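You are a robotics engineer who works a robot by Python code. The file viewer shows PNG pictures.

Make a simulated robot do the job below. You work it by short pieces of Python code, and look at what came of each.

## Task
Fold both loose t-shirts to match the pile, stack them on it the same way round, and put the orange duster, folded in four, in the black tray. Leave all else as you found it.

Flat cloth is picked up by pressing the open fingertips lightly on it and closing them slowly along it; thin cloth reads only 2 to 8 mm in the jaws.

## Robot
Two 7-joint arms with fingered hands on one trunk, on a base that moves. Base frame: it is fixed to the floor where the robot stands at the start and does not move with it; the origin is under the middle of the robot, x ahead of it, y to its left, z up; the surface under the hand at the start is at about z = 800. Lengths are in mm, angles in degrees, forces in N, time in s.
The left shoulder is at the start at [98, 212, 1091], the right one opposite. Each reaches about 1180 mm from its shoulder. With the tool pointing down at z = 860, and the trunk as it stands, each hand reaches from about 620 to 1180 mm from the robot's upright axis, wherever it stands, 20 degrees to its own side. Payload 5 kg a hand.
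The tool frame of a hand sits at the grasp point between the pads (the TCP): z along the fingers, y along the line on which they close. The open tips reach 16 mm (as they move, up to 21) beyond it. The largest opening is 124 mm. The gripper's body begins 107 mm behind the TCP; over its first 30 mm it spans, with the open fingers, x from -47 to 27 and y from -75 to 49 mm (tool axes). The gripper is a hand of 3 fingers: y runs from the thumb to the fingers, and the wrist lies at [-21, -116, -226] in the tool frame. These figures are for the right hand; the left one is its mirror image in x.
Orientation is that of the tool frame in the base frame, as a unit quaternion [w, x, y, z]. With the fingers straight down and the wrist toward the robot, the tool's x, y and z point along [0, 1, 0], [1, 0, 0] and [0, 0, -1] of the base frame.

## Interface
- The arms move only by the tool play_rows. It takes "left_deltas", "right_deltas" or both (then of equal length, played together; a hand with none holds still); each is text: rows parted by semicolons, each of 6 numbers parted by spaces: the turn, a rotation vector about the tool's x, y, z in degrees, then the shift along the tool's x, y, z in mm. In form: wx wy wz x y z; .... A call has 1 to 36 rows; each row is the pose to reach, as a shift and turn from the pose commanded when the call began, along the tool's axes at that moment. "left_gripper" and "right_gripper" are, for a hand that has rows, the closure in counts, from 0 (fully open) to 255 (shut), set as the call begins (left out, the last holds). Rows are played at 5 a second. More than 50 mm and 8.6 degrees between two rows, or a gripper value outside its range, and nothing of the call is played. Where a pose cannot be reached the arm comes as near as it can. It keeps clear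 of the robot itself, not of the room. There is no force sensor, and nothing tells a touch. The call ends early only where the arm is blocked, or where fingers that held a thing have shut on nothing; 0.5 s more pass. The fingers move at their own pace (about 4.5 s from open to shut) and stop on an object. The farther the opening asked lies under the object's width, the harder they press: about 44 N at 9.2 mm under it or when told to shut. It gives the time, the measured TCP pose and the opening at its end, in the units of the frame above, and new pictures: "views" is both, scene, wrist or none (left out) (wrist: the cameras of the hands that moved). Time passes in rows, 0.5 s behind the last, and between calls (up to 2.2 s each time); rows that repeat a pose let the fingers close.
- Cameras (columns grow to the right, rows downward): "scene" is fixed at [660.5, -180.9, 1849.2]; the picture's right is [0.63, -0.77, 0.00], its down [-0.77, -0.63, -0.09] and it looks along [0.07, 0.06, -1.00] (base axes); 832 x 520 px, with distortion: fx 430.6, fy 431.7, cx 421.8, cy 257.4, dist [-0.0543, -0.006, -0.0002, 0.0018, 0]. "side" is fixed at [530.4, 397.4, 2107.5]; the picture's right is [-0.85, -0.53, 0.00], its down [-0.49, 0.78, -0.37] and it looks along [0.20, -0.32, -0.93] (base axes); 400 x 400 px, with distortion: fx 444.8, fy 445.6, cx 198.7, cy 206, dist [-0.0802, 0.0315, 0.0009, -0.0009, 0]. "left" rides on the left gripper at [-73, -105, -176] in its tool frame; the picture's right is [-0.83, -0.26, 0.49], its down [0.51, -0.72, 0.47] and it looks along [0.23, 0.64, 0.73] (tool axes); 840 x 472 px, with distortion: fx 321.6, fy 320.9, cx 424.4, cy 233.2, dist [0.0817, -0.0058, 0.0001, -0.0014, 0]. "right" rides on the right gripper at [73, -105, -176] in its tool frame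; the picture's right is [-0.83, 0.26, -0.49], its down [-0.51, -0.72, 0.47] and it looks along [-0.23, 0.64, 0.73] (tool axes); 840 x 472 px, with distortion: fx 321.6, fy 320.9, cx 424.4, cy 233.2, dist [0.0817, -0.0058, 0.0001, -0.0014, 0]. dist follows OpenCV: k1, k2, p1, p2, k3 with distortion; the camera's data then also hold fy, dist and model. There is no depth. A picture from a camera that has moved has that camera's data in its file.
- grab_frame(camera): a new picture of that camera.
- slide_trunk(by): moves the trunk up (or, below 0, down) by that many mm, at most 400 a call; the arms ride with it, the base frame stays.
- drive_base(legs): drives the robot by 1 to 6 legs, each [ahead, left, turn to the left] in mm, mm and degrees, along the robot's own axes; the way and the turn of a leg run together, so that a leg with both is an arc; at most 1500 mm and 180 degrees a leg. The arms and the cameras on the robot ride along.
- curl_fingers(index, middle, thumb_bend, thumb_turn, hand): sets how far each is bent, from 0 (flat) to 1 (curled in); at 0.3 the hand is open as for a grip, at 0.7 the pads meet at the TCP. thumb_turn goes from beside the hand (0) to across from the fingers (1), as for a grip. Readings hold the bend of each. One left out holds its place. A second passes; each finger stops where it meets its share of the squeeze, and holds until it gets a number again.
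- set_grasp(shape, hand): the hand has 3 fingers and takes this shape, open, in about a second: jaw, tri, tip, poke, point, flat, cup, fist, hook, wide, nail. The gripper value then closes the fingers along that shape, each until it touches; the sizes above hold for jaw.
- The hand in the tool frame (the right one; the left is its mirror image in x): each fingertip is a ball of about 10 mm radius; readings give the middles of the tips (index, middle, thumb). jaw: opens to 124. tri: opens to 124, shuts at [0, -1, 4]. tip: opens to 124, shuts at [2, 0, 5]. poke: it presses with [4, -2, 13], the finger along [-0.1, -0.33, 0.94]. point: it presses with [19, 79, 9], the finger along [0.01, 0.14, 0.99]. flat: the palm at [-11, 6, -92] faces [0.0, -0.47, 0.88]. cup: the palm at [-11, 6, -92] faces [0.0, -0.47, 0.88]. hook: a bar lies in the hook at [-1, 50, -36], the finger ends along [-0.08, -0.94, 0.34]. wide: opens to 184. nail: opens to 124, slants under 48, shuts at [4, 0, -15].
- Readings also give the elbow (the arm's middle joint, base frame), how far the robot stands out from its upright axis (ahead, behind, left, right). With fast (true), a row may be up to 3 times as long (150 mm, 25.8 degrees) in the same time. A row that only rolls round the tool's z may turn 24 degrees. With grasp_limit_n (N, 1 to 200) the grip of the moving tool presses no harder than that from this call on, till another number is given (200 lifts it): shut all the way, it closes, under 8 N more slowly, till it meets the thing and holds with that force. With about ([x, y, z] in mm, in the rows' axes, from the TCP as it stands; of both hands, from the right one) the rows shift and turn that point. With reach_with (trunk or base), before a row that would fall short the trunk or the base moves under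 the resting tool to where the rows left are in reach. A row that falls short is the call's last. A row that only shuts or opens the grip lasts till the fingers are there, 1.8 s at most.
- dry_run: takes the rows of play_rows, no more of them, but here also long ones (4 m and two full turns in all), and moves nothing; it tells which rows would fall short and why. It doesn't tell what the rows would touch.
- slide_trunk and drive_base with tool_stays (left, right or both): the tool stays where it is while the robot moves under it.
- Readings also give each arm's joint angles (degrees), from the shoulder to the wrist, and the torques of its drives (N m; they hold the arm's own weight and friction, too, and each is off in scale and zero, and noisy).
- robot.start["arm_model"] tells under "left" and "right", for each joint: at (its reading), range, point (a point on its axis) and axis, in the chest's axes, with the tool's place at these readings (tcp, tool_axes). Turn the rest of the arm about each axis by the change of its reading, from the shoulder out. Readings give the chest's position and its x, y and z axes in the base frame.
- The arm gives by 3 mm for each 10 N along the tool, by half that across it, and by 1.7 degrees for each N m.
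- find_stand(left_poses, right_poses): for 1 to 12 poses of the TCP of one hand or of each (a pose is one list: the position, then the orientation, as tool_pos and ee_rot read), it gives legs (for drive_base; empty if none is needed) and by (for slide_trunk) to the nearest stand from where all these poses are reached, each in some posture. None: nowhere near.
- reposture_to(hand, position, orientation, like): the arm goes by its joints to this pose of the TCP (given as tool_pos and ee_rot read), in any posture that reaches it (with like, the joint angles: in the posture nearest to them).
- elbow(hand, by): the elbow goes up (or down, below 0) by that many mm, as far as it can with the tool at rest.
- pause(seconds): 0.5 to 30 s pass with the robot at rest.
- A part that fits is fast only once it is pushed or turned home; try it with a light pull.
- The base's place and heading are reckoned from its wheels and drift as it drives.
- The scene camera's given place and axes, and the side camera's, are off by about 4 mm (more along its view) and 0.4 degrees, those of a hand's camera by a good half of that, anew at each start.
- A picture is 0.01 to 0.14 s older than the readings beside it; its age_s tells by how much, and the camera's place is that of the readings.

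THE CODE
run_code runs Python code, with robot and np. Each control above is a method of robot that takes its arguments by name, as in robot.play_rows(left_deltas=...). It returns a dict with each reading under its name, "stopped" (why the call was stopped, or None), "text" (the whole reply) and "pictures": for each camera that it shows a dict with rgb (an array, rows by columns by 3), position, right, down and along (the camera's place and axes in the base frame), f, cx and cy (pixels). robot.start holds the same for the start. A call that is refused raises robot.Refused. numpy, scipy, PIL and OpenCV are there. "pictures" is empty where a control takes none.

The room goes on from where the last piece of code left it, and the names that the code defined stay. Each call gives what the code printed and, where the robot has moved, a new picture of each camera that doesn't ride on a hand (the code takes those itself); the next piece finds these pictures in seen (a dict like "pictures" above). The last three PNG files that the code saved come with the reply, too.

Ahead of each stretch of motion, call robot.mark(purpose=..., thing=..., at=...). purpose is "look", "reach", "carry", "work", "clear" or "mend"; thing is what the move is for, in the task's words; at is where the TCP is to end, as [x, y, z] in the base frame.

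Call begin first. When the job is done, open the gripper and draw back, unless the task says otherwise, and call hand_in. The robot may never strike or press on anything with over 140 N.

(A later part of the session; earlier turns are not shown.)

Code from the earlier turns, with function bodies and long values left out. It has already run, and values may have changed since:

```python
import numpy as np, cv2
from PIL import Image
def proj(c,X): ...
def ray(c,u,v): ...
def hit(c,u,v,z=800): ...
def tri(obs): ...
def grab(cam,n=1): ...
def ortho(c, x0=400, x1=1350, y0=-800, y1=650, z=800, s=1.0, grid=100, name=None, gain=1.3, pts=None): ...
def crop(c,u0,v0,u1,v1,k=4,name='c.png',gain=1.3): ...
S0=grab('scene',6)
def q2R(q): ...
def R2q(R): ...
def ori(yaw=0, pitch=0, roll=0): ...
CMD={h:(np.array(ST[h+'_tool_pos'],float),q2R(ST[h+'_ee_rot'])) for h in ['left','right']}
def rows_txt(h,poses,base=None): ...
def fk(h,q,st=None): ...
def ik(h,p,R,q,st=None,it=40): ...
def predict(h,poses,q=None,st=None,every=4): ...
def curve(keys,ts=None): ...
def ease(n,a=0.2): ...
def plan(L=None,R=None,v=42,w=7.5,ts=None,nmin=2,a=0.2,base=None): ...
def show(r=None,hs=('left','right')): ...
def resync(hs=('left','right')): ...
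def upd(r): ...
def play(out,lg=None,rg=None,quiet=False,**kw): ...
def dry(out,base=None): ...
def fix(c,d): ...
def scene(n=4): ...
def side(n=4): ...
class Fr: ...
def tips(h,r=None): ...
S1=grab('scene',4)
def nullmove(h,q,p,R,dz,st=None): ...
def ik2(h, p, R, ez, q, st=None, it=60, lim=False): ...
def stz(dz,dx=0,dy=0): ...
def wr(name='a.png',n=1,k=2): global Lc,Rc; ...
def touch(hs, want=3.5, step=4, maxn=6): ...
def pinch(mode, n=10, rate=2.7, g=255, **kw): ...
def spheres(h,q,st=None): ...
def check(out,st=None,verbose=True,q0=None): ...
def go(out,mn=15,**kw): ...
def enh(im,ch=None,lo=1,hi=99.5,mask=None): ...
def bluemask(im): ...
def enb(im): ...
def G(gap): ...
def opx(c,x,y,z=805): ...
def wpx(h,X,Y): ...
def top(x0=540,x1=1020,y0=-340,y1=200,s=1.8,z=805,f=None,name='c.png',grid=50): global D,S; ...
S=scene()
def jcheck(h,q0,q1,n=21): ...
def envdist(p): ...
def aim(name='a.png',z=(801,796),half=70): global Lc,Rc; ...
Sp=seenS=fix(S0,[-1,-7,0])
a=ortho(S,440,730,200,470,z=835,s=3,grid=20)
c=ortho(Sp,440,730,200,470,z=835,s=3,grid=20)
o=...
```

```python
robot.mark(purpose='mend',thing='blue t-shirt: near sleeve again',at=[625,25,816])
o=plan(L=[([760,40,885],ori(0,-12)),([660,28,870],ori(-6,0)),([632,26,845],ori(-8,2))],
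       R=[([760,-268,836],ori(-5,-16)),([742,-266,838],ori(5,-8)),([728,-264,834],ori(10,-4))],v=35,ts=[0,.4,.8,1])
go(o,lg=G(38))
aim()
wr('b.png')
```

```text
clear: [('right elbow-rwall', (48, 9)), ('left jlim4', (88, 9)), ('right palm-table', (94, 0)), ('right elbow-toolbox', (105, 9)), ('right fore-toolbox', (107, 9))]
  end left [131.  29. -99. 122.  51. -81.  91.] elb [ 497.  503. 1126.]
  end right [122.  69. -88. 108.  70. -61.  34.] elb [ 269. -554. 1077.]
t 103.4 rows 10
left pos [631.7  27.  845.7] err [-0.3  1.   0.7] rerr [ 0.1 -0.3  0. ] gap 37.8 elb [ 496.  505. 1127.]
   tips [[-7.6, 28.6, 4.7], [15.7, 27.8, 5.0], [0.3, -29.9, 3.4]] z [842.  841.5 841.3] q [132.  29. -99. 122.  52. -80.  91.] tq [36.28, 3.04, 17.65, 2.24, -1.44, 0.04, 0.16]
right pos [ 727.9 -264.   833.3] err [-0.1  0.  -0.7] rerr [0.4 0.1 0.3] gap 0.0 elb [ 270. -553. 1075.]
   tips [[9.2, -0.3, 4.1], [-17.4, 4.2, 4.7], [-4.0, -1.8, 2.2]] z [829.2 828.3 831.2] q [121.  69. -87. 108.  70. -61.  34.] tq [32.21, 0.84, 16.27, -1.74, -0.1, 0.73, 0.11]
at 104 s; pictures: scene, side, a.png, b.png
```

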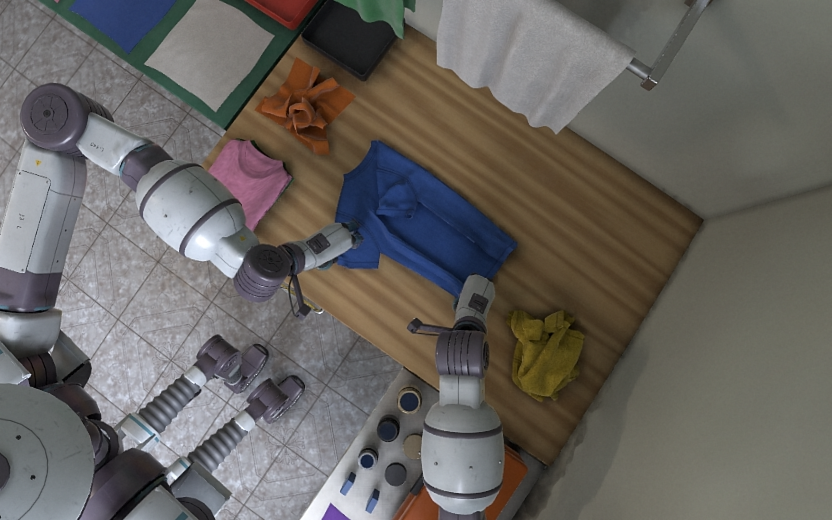

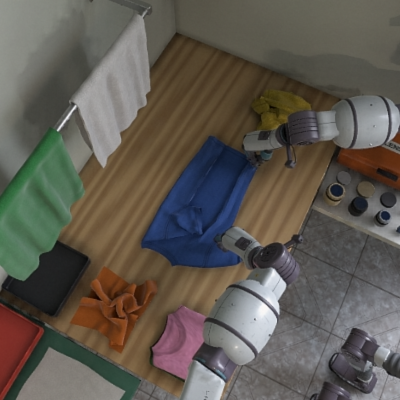

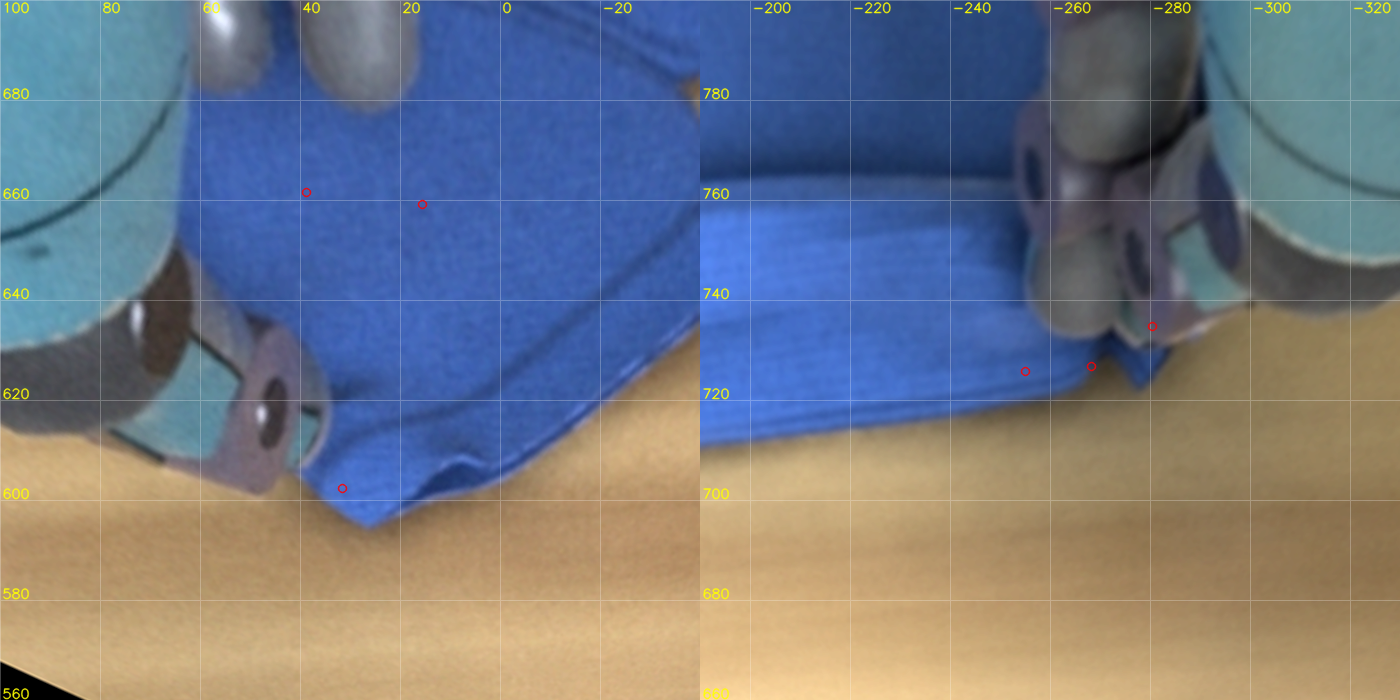

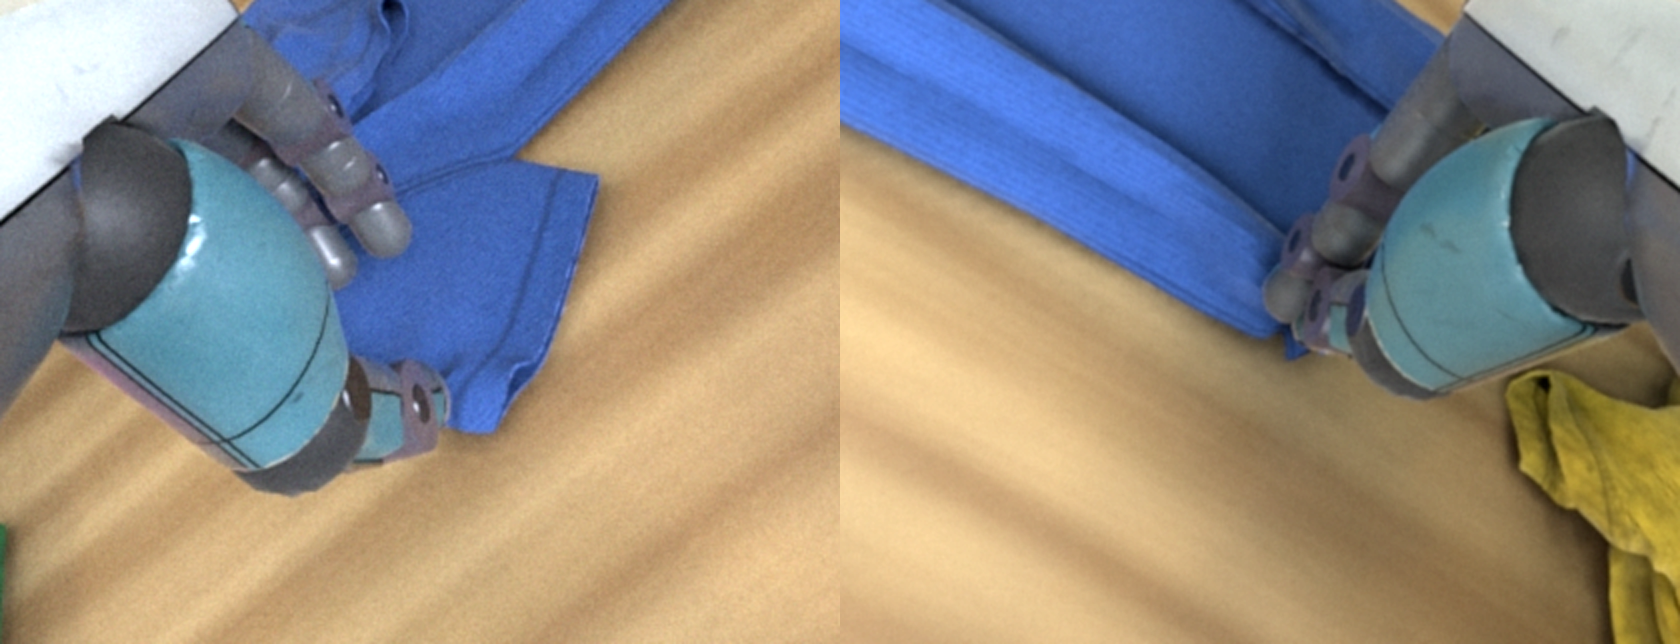

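```python
o=plan(L=[([632,20,813.5],ori(-8,2))],v=9)
go(o)
r=pinch({'left':0},n=8)
o=plan(L=[([636,28,845],ori(-10,0))],v=12)
go(o)
wr()
```

```text
clear: [('left palm-table', (81, 4)), ('left jlim4', (88, 0)), ('left fore-pile', (141, 4)), ('Lcam-Rcam', (158, 4)), ('left cam-table', (159, 4))]
  end left [ 129.   28. -101.  121.   48.  -80.   92.] elb [ 502.  495. 1109.]
t 105.0 rows 5
left pos [631.5  21.4 817.2] err [-0.5  1.4  3.7] rerr [ 0.2 -0.4  0. ] gap 38.1 elb [ 501.  497. 1110.]
   tips [[-7.6, 28.6, 4.7], [15.7, 27.8, 5.0], [0.3, -29.9, 3.4]] z [813.5 813.  812.9] q [ 129.   28. -101.  121.   49.  -80.   92.] tq [33.25, 2.6, 15.06, 2.36, -1.01, 0.0, 0.03]
t 108.9 rows 8
left pos [631.8  21.  815.9] err [-0.2  1.   2.4] rerr [ 0.1 -0.3  0. ] gap 0.0 elb [ 501.  497. 1110.]
   tips [[-8.7, 1.8, 5.3], [16.6, 0.9, 4.5], [0.9, -7.5, 1.7]] z [810.7 811.4 813.9] q [ 129.   28. -101.  121.   48.  -80.   92.] tq [34.82, 3.49, 15.93, 2.97, -1.0, -0.08, 0.18]
clear: [('left palm-table', (91, 0)), ('left jlim4', (92, 0)), ('left fore-pile', (151, 0)), ('Lcam-Rcam', (158, 0)), ('left cam-table', (170, 0))]
  end left [132.  30. -99. 121.  54. -78.  87.] elb [ 494.  507. 1129.]
t 109.9 rows 3
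left pos [635.5  29.1 846.1] err [-0.5  1.1  1.1] rerr [ 0.2 -0.4  0.2] gap 0.0 elb [ 494.  510. 1129.]
   tips [[-8.7, 1.8, 5.3], [16.6, 0.9, 4.5], [0.9, -7.5, 1.7]] z [840.9 841.5 844.4] q [132.  30. -99. 121.  54. -78.  87.] tq [36.33, 3.65, 17.73, 2.15, -1.33, 0.18, 0.13]
at 110 s; pictures: scene, side, a.png
```

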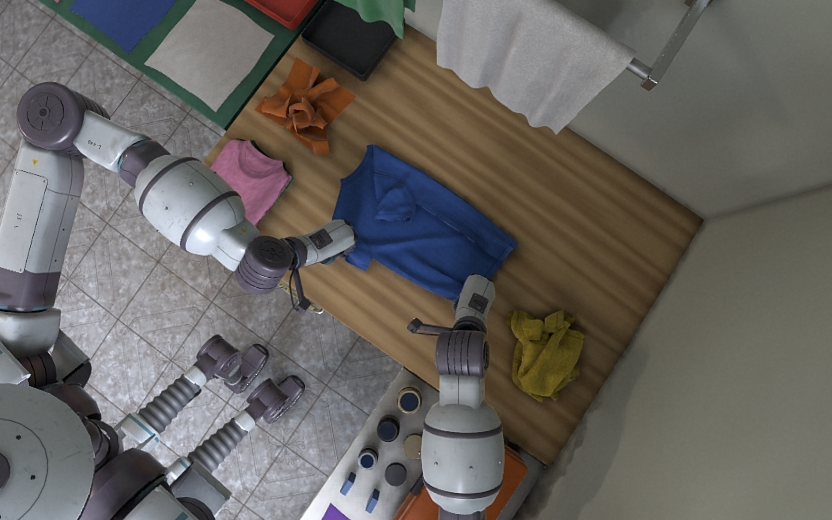

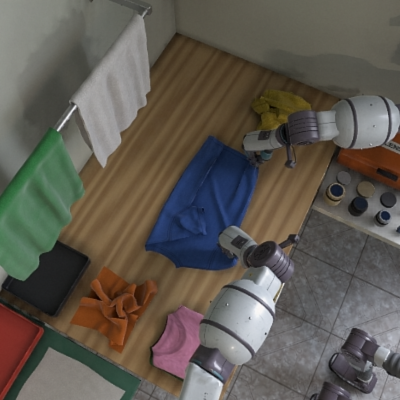

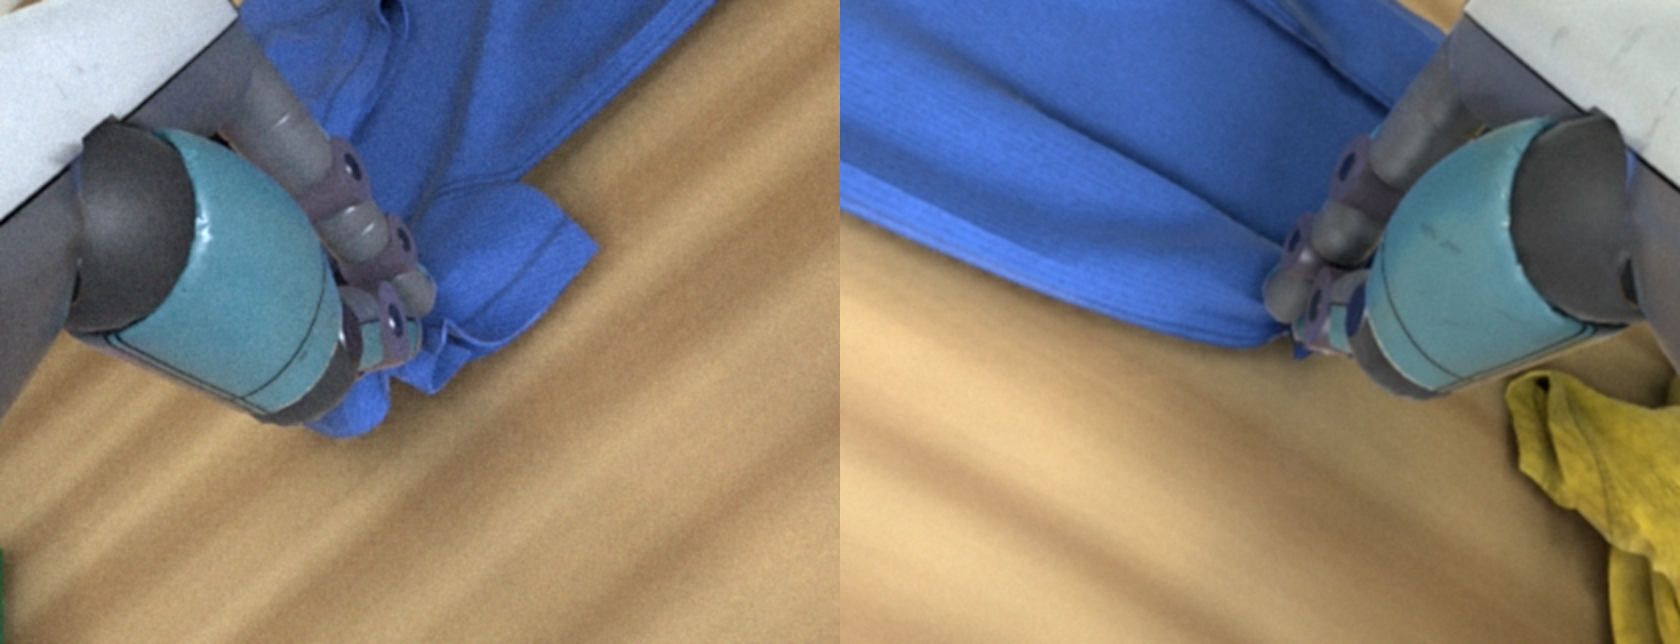

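```python
top(540,960,-320,200)
Image.fromarray(grab('left')['rgb']).save('a.png')
```

```text
at 110 s; pictures: c.png, a.png
```

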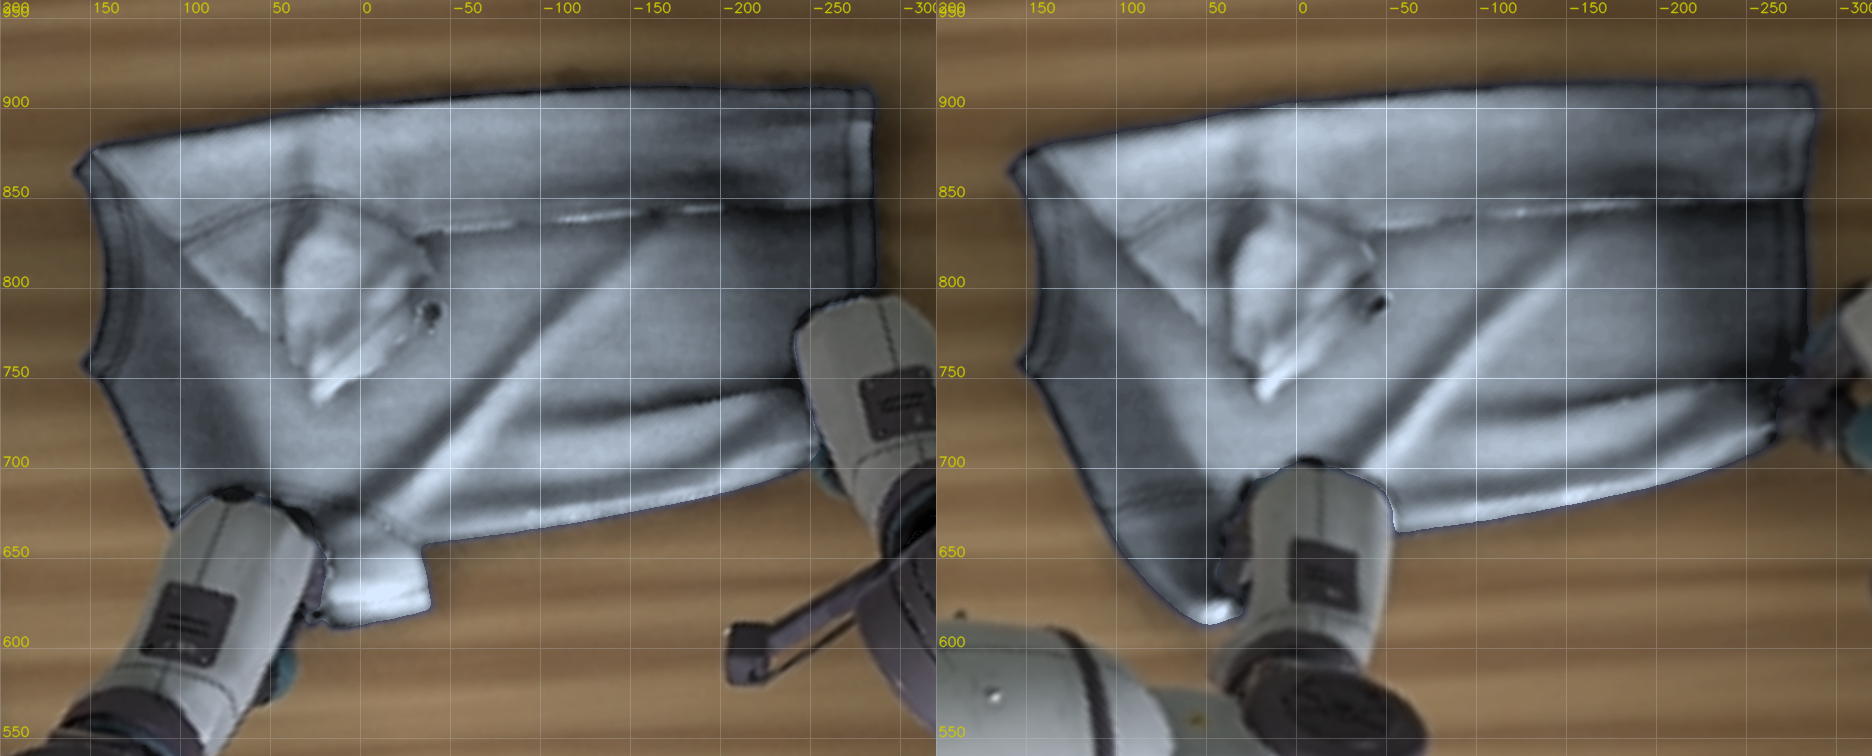

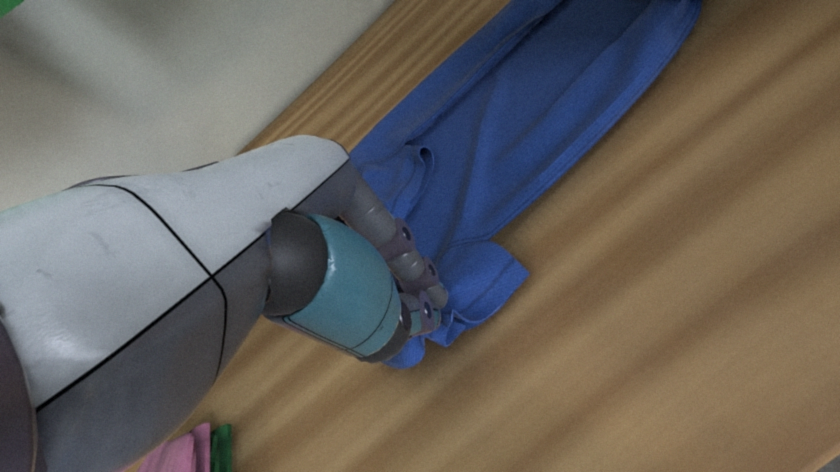

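```python
robot.mark(purpose='work',thing='blue t-shirt: fold the near side in',at=[828,44,850])
o=plan(L=[([665,35,885],ori(-8,-3)),([726,39,912],ori(-2,-10)),([790,42,890],ori(4,-18)),([828,44,852],ori(10,-25))],
       R=[([730,-267,838],ori(9,-5)),([740,-269,844],ori(3,-10)),([762,-269,840],ori(-7,-18)),([777,-269,829],ori(-14,-24))],v=20,ts=[0,.22,.5,.78,1])
go(o)
wr(n=2)
top(540,960,-320,200)
```

```text
clear: [('right elbow-rwall', (48, 0)), ('right palm-table', (93, 15)), ('left jlim4', (95, 0)), ('right elbow-toolbox', (103, 0)), ('right fore-toolbox', (107, 0))]
  end left [130.  16. -94.  71.  84. -83.  66.] elb [ 531.  403. 1118.]
  end right [124.  55. -88.  87.  79. -81.  47.] elb [ 366. -493. 1081.]
t 114.0 rows 16
left pos [827.9  44.2 852. ] err [-0.1  0.2  0. ] rerr [ 0.1 -0.2  0.4] gap 0.0 elb [ 531.  405. 1117.]
   tips [[-8.7, 1.8, 5.3], [16.6, 0.9, 4.5], [0.9, -7.5, 1.7]] z [846.5 847.4 853.6] q [129.  17. -94.  71.  83. -83.  65.] tq [48.52, 4.18, 16.65, 1.74, -0.78, 0.33, 0.23]
right pos [ 776.6 -268.7  828.8] err [-0.4  0.3 -0.2] rerr [ 0.1 -0.1 -0.1] gap 0.0 elb [ 366. -492. 1084.]
   tips [[9.2, -0.3, 4.1], [-17.4, 4.2, 4.7], [-4.0, -1.8, 2.2]] z [825.2 822.8 827.5] q [124.  55. -89.  87.  80. -81.  47.] tq [40.81, -1.02, 14.99, -2.3, -0.15, 0.37, 0.11]
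at 121 s; pictures: scene, side, a.png, c.png
```

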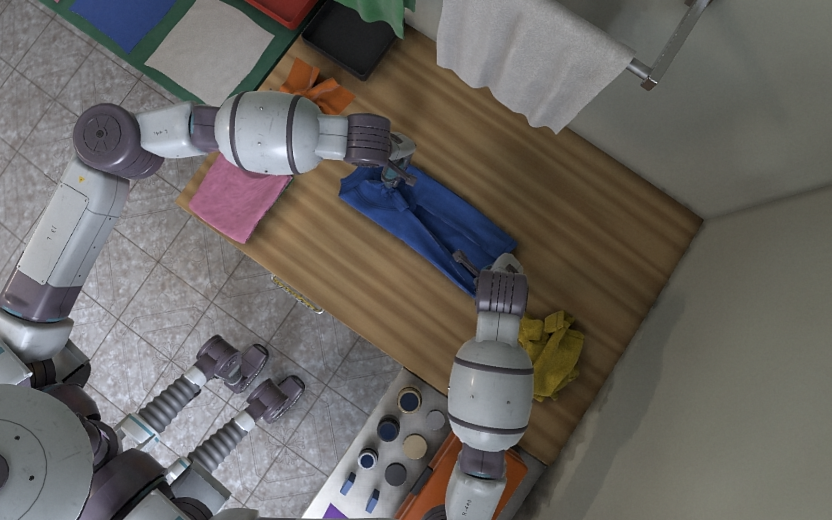

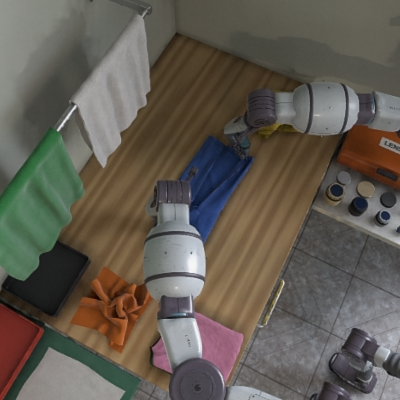

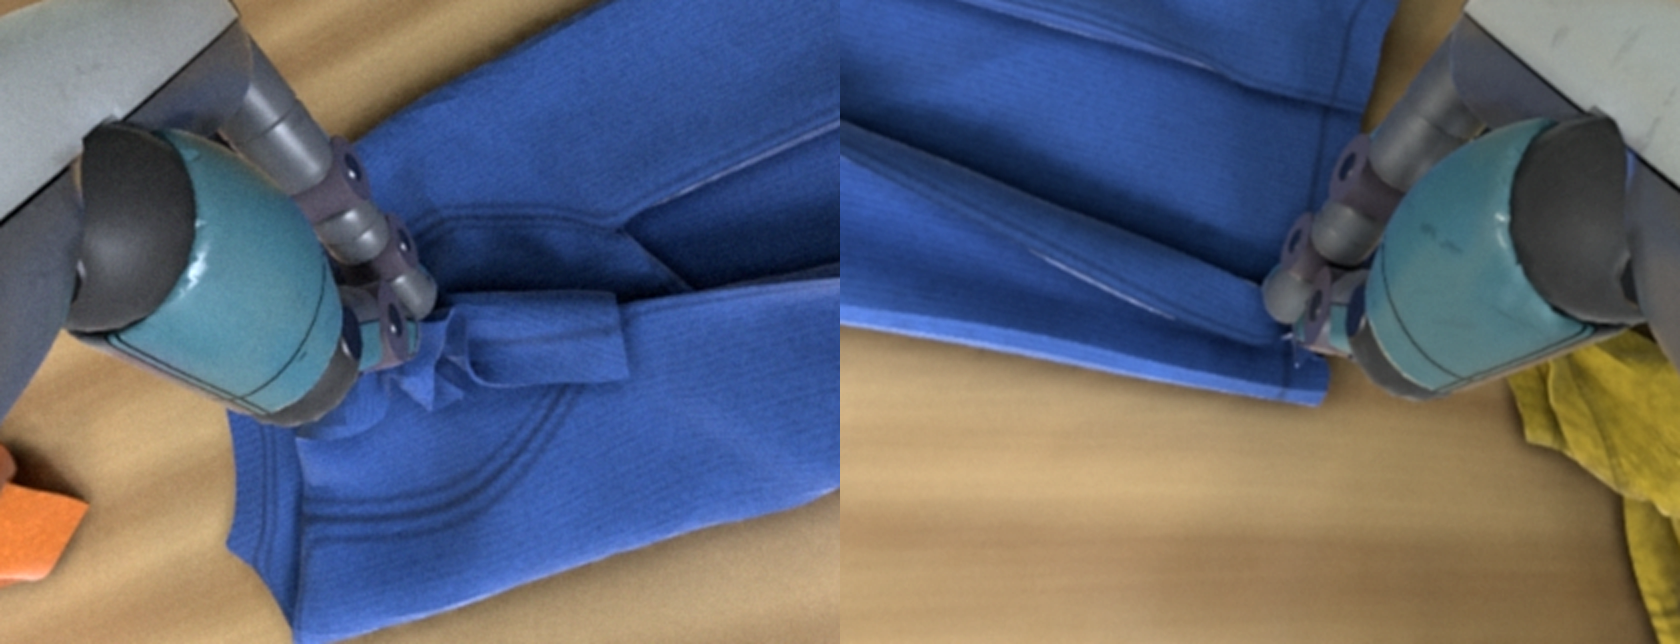

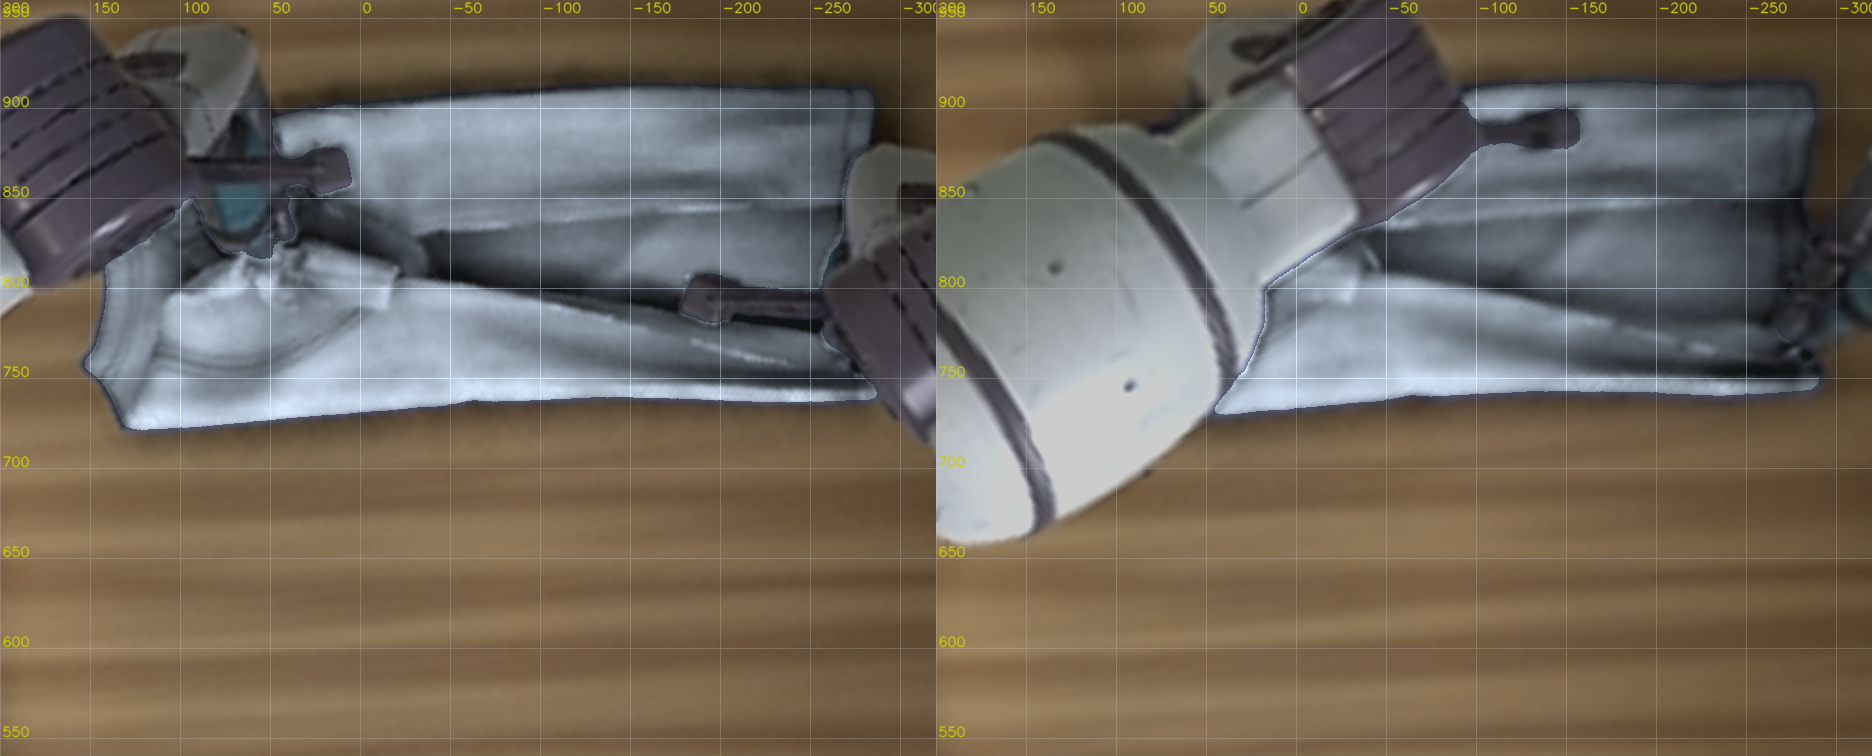

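```python
robot.mark(purpose='clear',thing='blue t-shirt',at=[880,60,905])
pl,Rl=CMD['left'];pr,Rr=CMD['right']
n=7
o={'left':[(pl+np.array([6.5*(i+1),0,-0.8*(i+1)]),Rl) for i in range(n)],'right':[(pr+np.array([5.5*(i+1),-0.5*(i+1),-0.3*(i+1)]),Rr) for i in range(n)]}
go(o,lg=G(30),rg=G(30))
wr(n=2)
top(640,960,-320,200)
```

```text
clear: [('right palm-table', (91, 6)), ('left palm-towelW', (97, 6)), ('left wrist-towelW', (100, 6)), ('right elbow-rwall', (106, 0)), ('left palm-table', (109, 6))]
  end left [129.  12. -94.  60.  84. -82.  59.] elb [ 537.  367. 1111.]
  end right [124.  51. -89.  80.  80. -80.  43.] elb [ 392. -470. 1083.]
t 123.2 rows 7
left pos [873.1  44.2 846.4] err [-0.4  0.2  0. ] rerr [ 0.1 -0.2  0.4] gap 27.6 elb [ 537.  369. 1107.]
   tips [[-8.5, 24.3, 4.6], [17.0, 24.7, 4.9], [-0.1, -25.6, 4.1]] z [832.  831.4 853.5] q [128.  12. -93.  60.  83. -82.  58.] tq [50.04, 4.54, 16.09, 2.18, -0.7, 0.38, 0.13]
right pos [ 814.9 -273.3  825.7] err [-0.6 -0.8 -1.2] rerr [ 0.1 -0.1 -0.1] gap 27.6 elb [ 392. -470. 1080.]
   tips [[8.3, 24.8, 5.2], [-15.4, 24.3, 4.9], [-0.4, -26.1, 3.8]] z [810.8 811.3 832.9] q [124.  51. -88.  80.  80. -80.  43.] tq [44.39, -1.96, 15.8, -2.61, -0.08, 0.28, 0.0]
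at 124 s; pictures: scene, side, a.png, c.png
```

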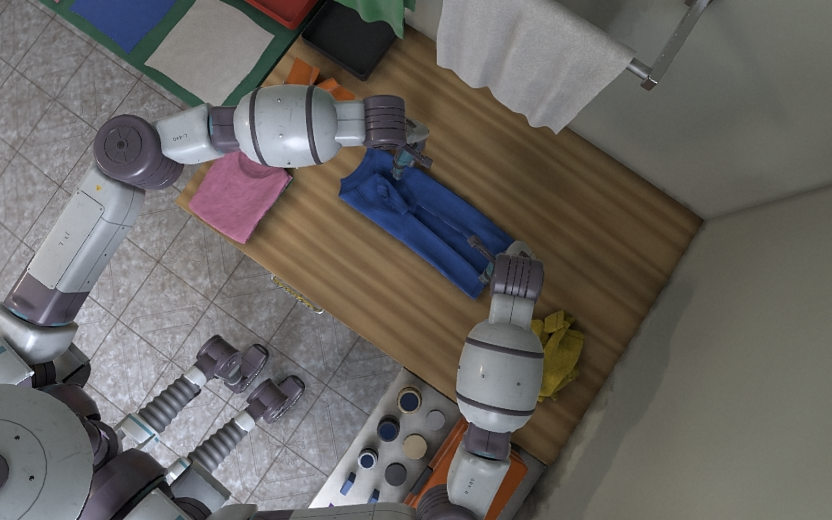

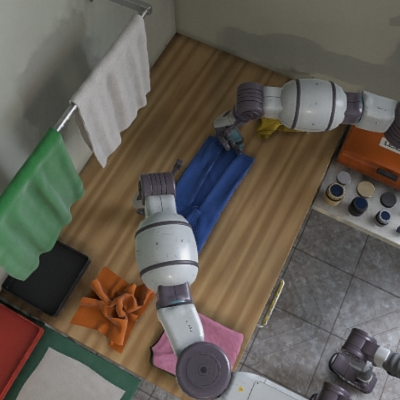

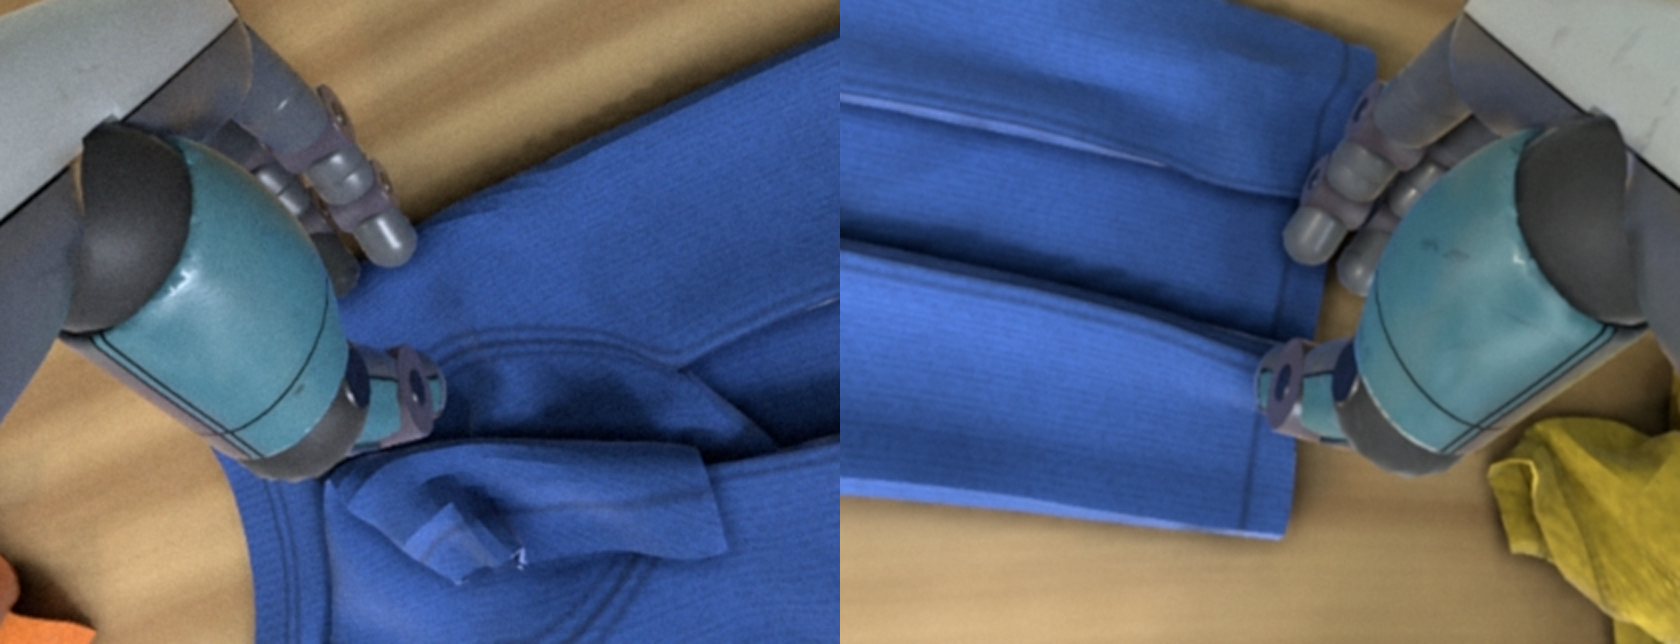

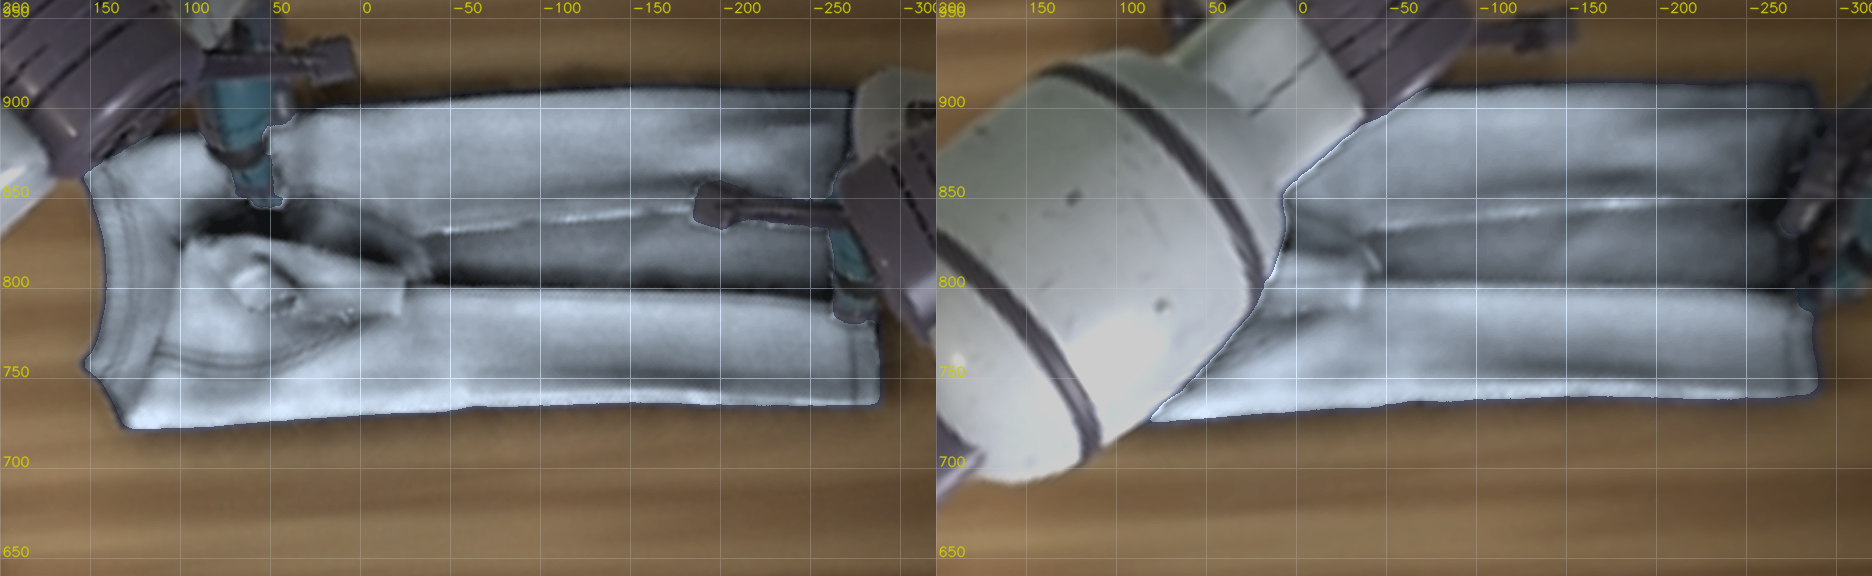

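```python
Lc=grab('left',4)
Image.fromarray(np.vstack([np.hstack([enb(ortho(c,750,870,-50,120,z=z,s=5,grid=20)) for c in (Lc,S)]) for z in (825,840)])).save('a.png')
Image.fromarray(enb(cv2.resize(Lc['rgb'][300:472,360:660],None,fx=4,fy=4,interpolation=cv2.INTER_CUBIC))).save('b.png')
```

```text
at 124 s; pictures: a.png, b.png
```

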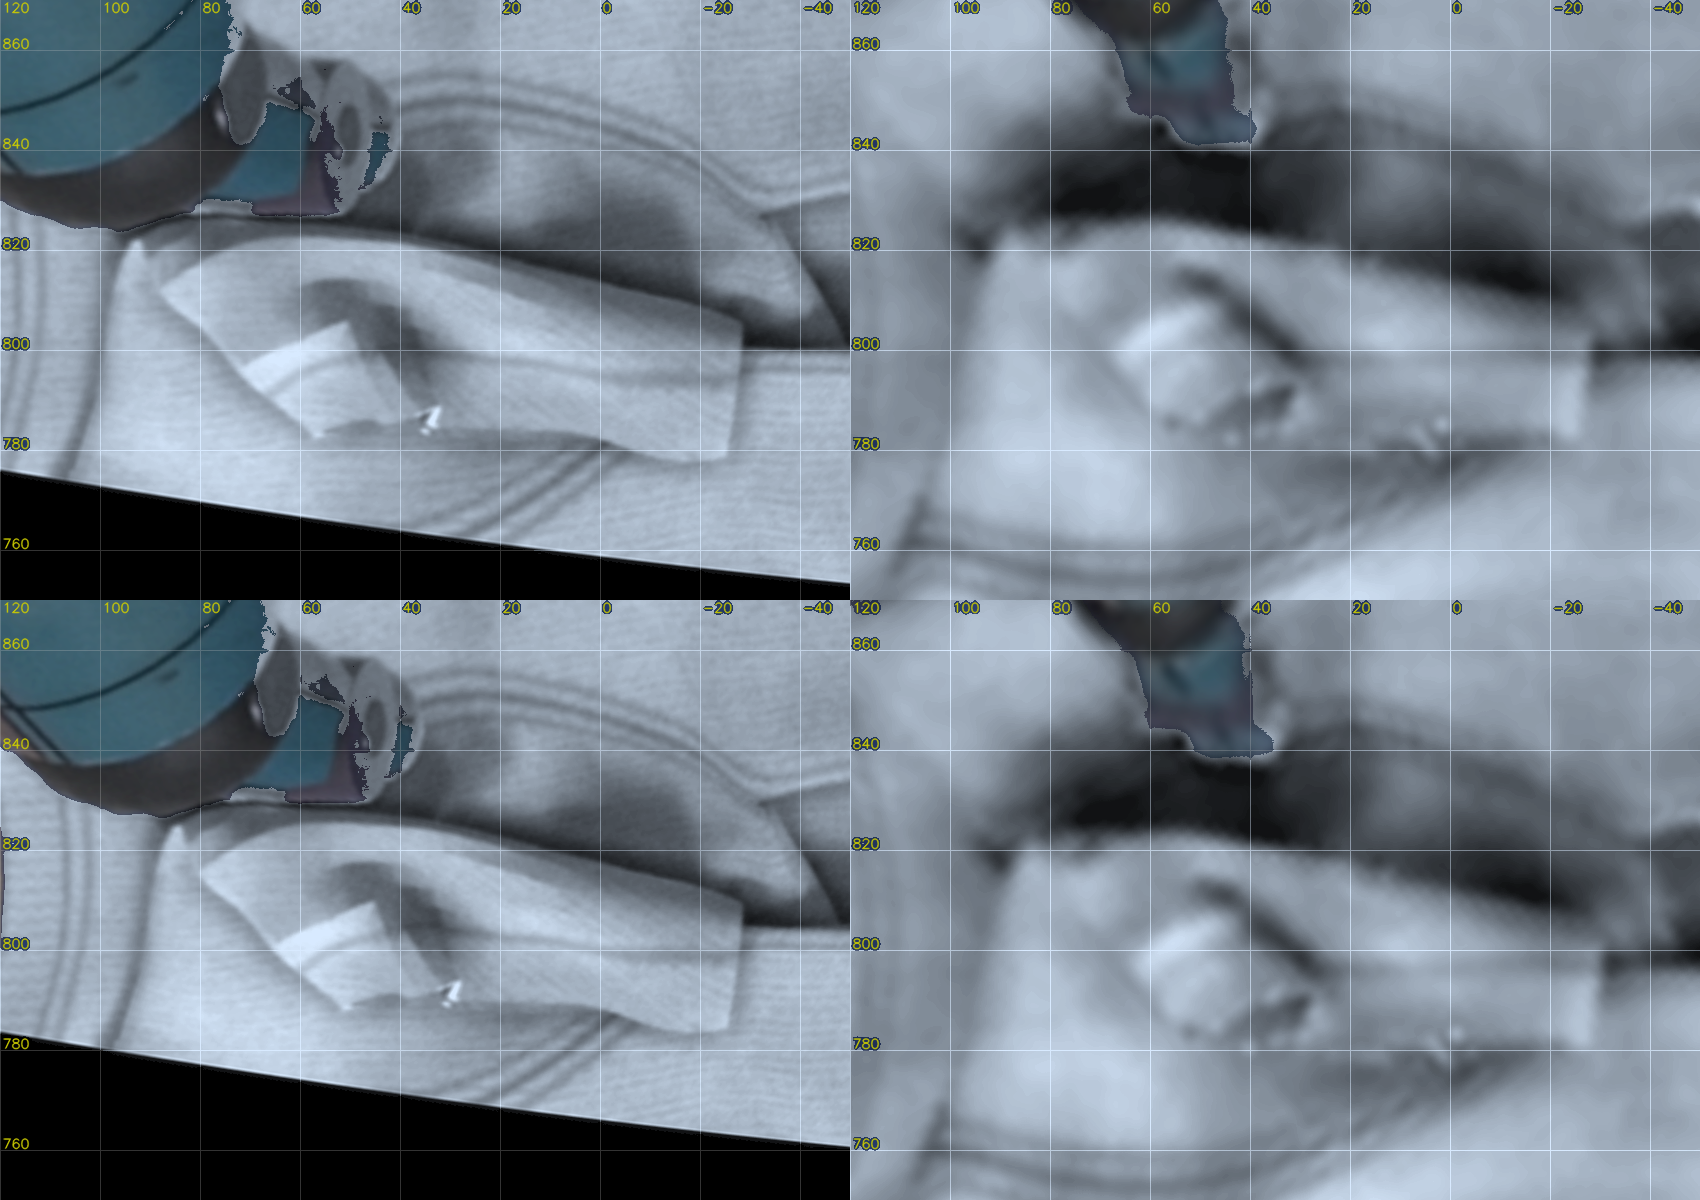

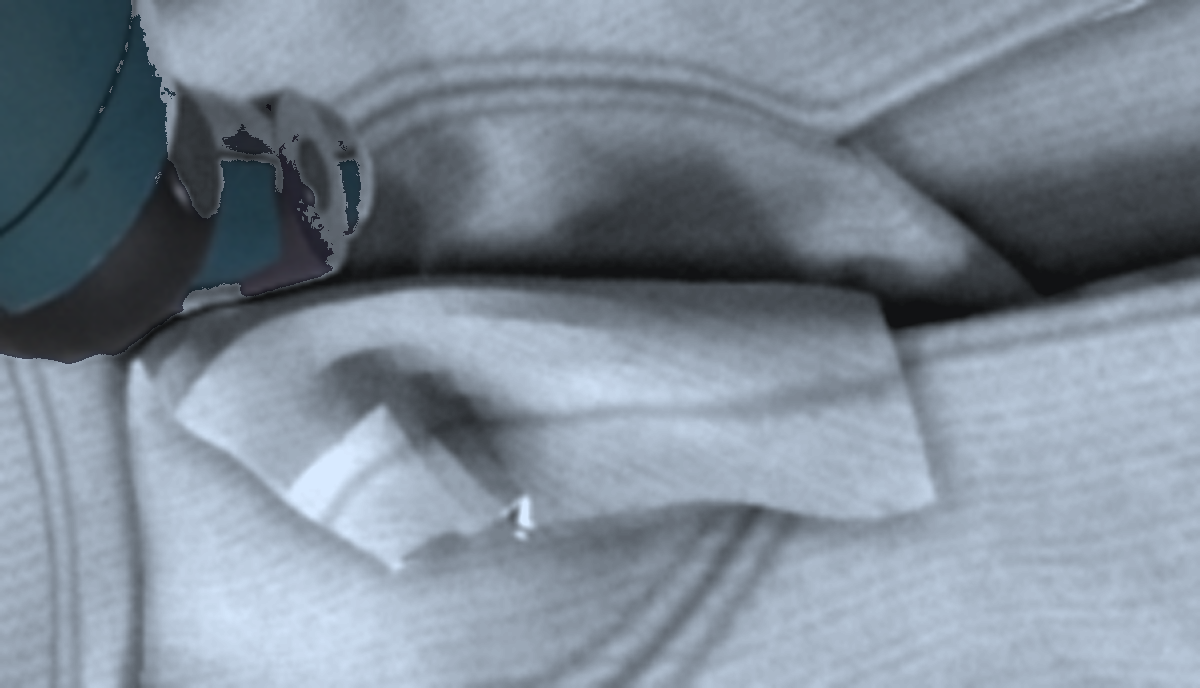

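```python
robot.mark(purpose='mend',thing='blue t-shirt: turned-back cuff',at=[797,50,843])
o=plan(L=[([858,47,872],ori(5,-15)),([805,50,872],ori(-10,-2)),([797,51,844],ori(-15,0))],
       R=[([812,-275,850],ori(-10,-15)),([800,-275,880],ori(-3,-5)),([790,-270,895],ori(0,0))],v=20,ts=[0,.3,.7,1])
go(o,lg=G(24))
wr(n=2)
```

```text
clear: [('right elbow-rwall', (64, 9)), ('right palm-table', (95, 0)), ('left palm-towelW', (98, 0)), ('left wrist-towelW', (108, 0)), ('right elbow-toolbox', (110, 0))]
  end left [130.  28. -98.  98.  60. -64.  64.] elb [ 499.  498. 1117.]
  end right [125.  64. -86. 102.  66. -65.  43.] elb [ 305. -535. 1092.]
t 126.3 rows 10
left pos [796.7  51.5 844.1] err [-0.3  0.5  0.1] rerr [ 0.3 -0.4  0.2] gap 24.8 elb [ 499.  499. 1120.]
   tips [[-8.5, 20.6, 4.5], [17.1, 22.2, 5.2], [-0.4, -22.6, 3.2]] z [839.6 838.7 841. ] q [131.  28. -98.  98.  61. -63.  63.] tq [42.95, 3.19, 19.27, 1.93, -1.34, 0.55, 0.32]
right pos [ 790.1 -270.3  893.7] err [ 0.1 -0.3 -1.3] rerr [ 0.  -0.   0.2] gap 27.6 elb [ 305. -535. 1096.]
   tips [[8.3, 24.8, 5.2], [-15.4, 24.3, 4.9], [-0.4, -26.1, 3.8]] z [888.5 888.8 889.9] q [127.  64. -88. 102.  67. -65.  43.] tq [35.08, -2.33, 16.73, -2.59, -0.46, 0.93, 0.16]
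at 129 s; pictures: scene, side, a.png
```

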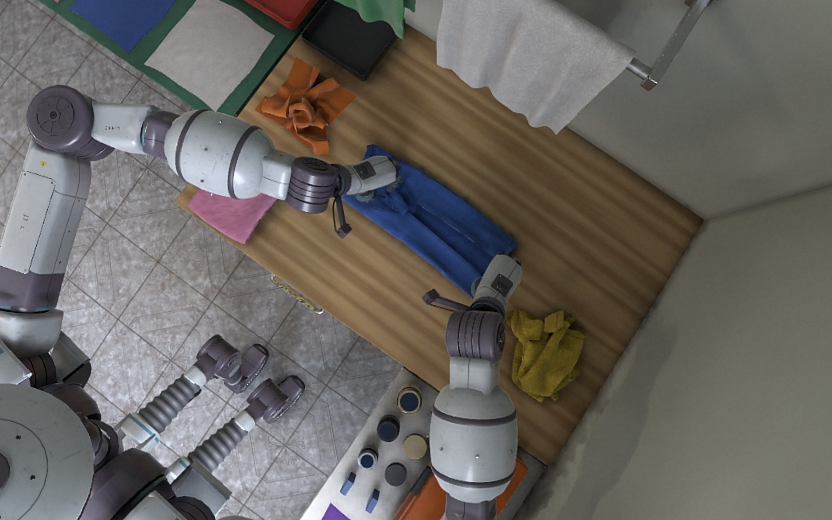

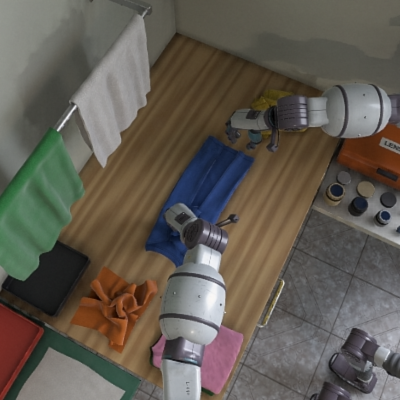

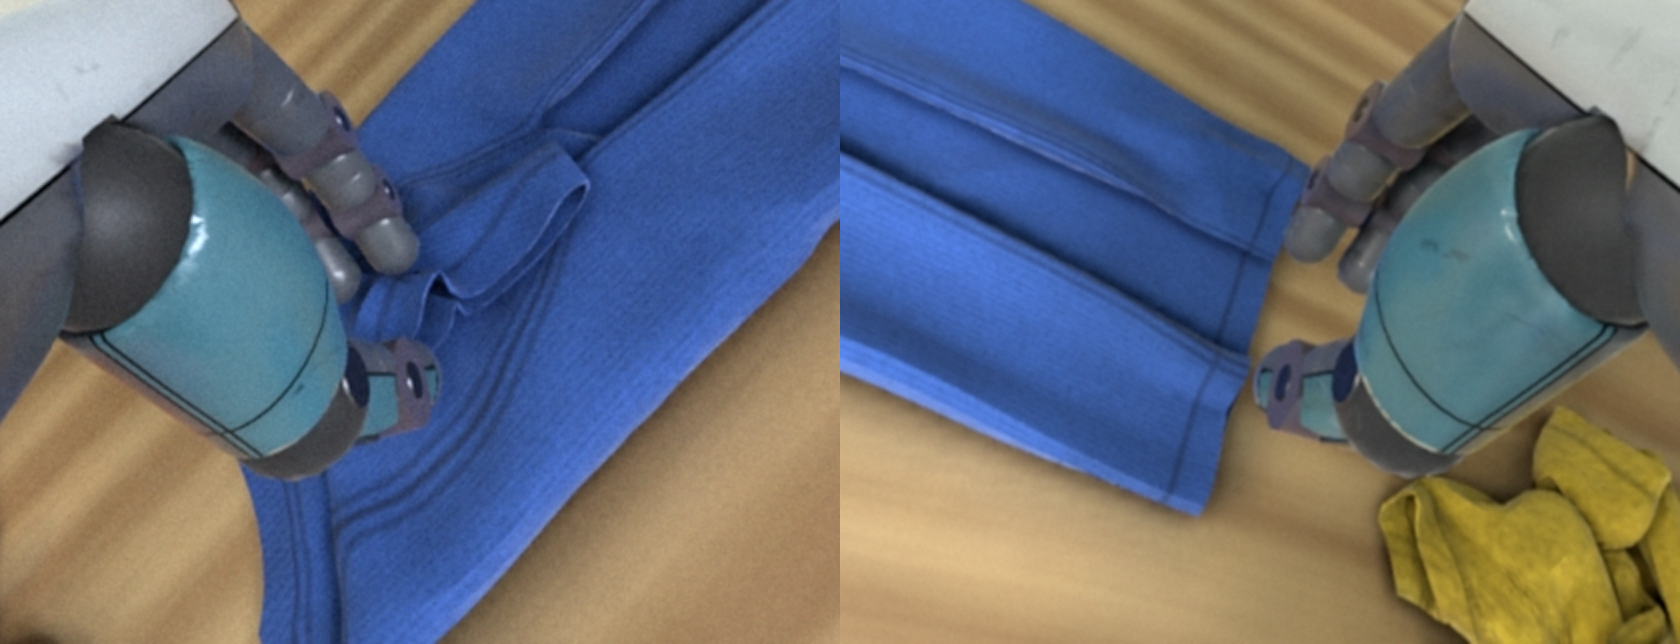

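```python
p,R=CMD['left']
go({'left':[(p+[0,-2,-3],R)]*6},lg=255,quiet=True)
o=plan(L=[([806,49,866],ori(-12,-3)),([828,49,872],ori(-6,-10))],v=10)
go(o)
wr(n=2)
```

```text
clear: [('left palm-table', (109, 0)), ('left jlim1', (158, 0)), ('Lcam-Rcam', (159, 0)), ('left fore-pile', (165, 5)), ('left palm-pile', (176, 0))]
  end left [130.  28. -99.  98.  60. -63.  64.] elb [ 500.  496. 1119.]
clear: [('left palm-table', (114, 0)), ('Lcam-Rcam', (140, 6)), ('left palm-towelW', (148, 9)), ('left jlim1', (150, 9)), ('left palm-towelG', (159, 9))]
  end left [133.  22. -97.  85.  73. -72.  60.] elb [ 517.  450. 1138.]
t 133.9 rows 10
left pos [827.8  49.7 872.4] err [-0.2  0.7  0.4] rerr [ 0.3 -0.4  0.4] gap 0.0 elb [ 516.  452. 1137.]
   tips [[-8.8, 7.3, 5.5], [14.8, 1.7, 2.6], [0.7, -5.4, 2.8]] z [865.8 869.4 870.6] q [132.  22. -96.  84.  74. -72.  60.] tq [45.29, 3.85, 18.33, 1.43, -1.02, 0.67, 0.11]
at 135 s; pictures: scene, side, a.png
```

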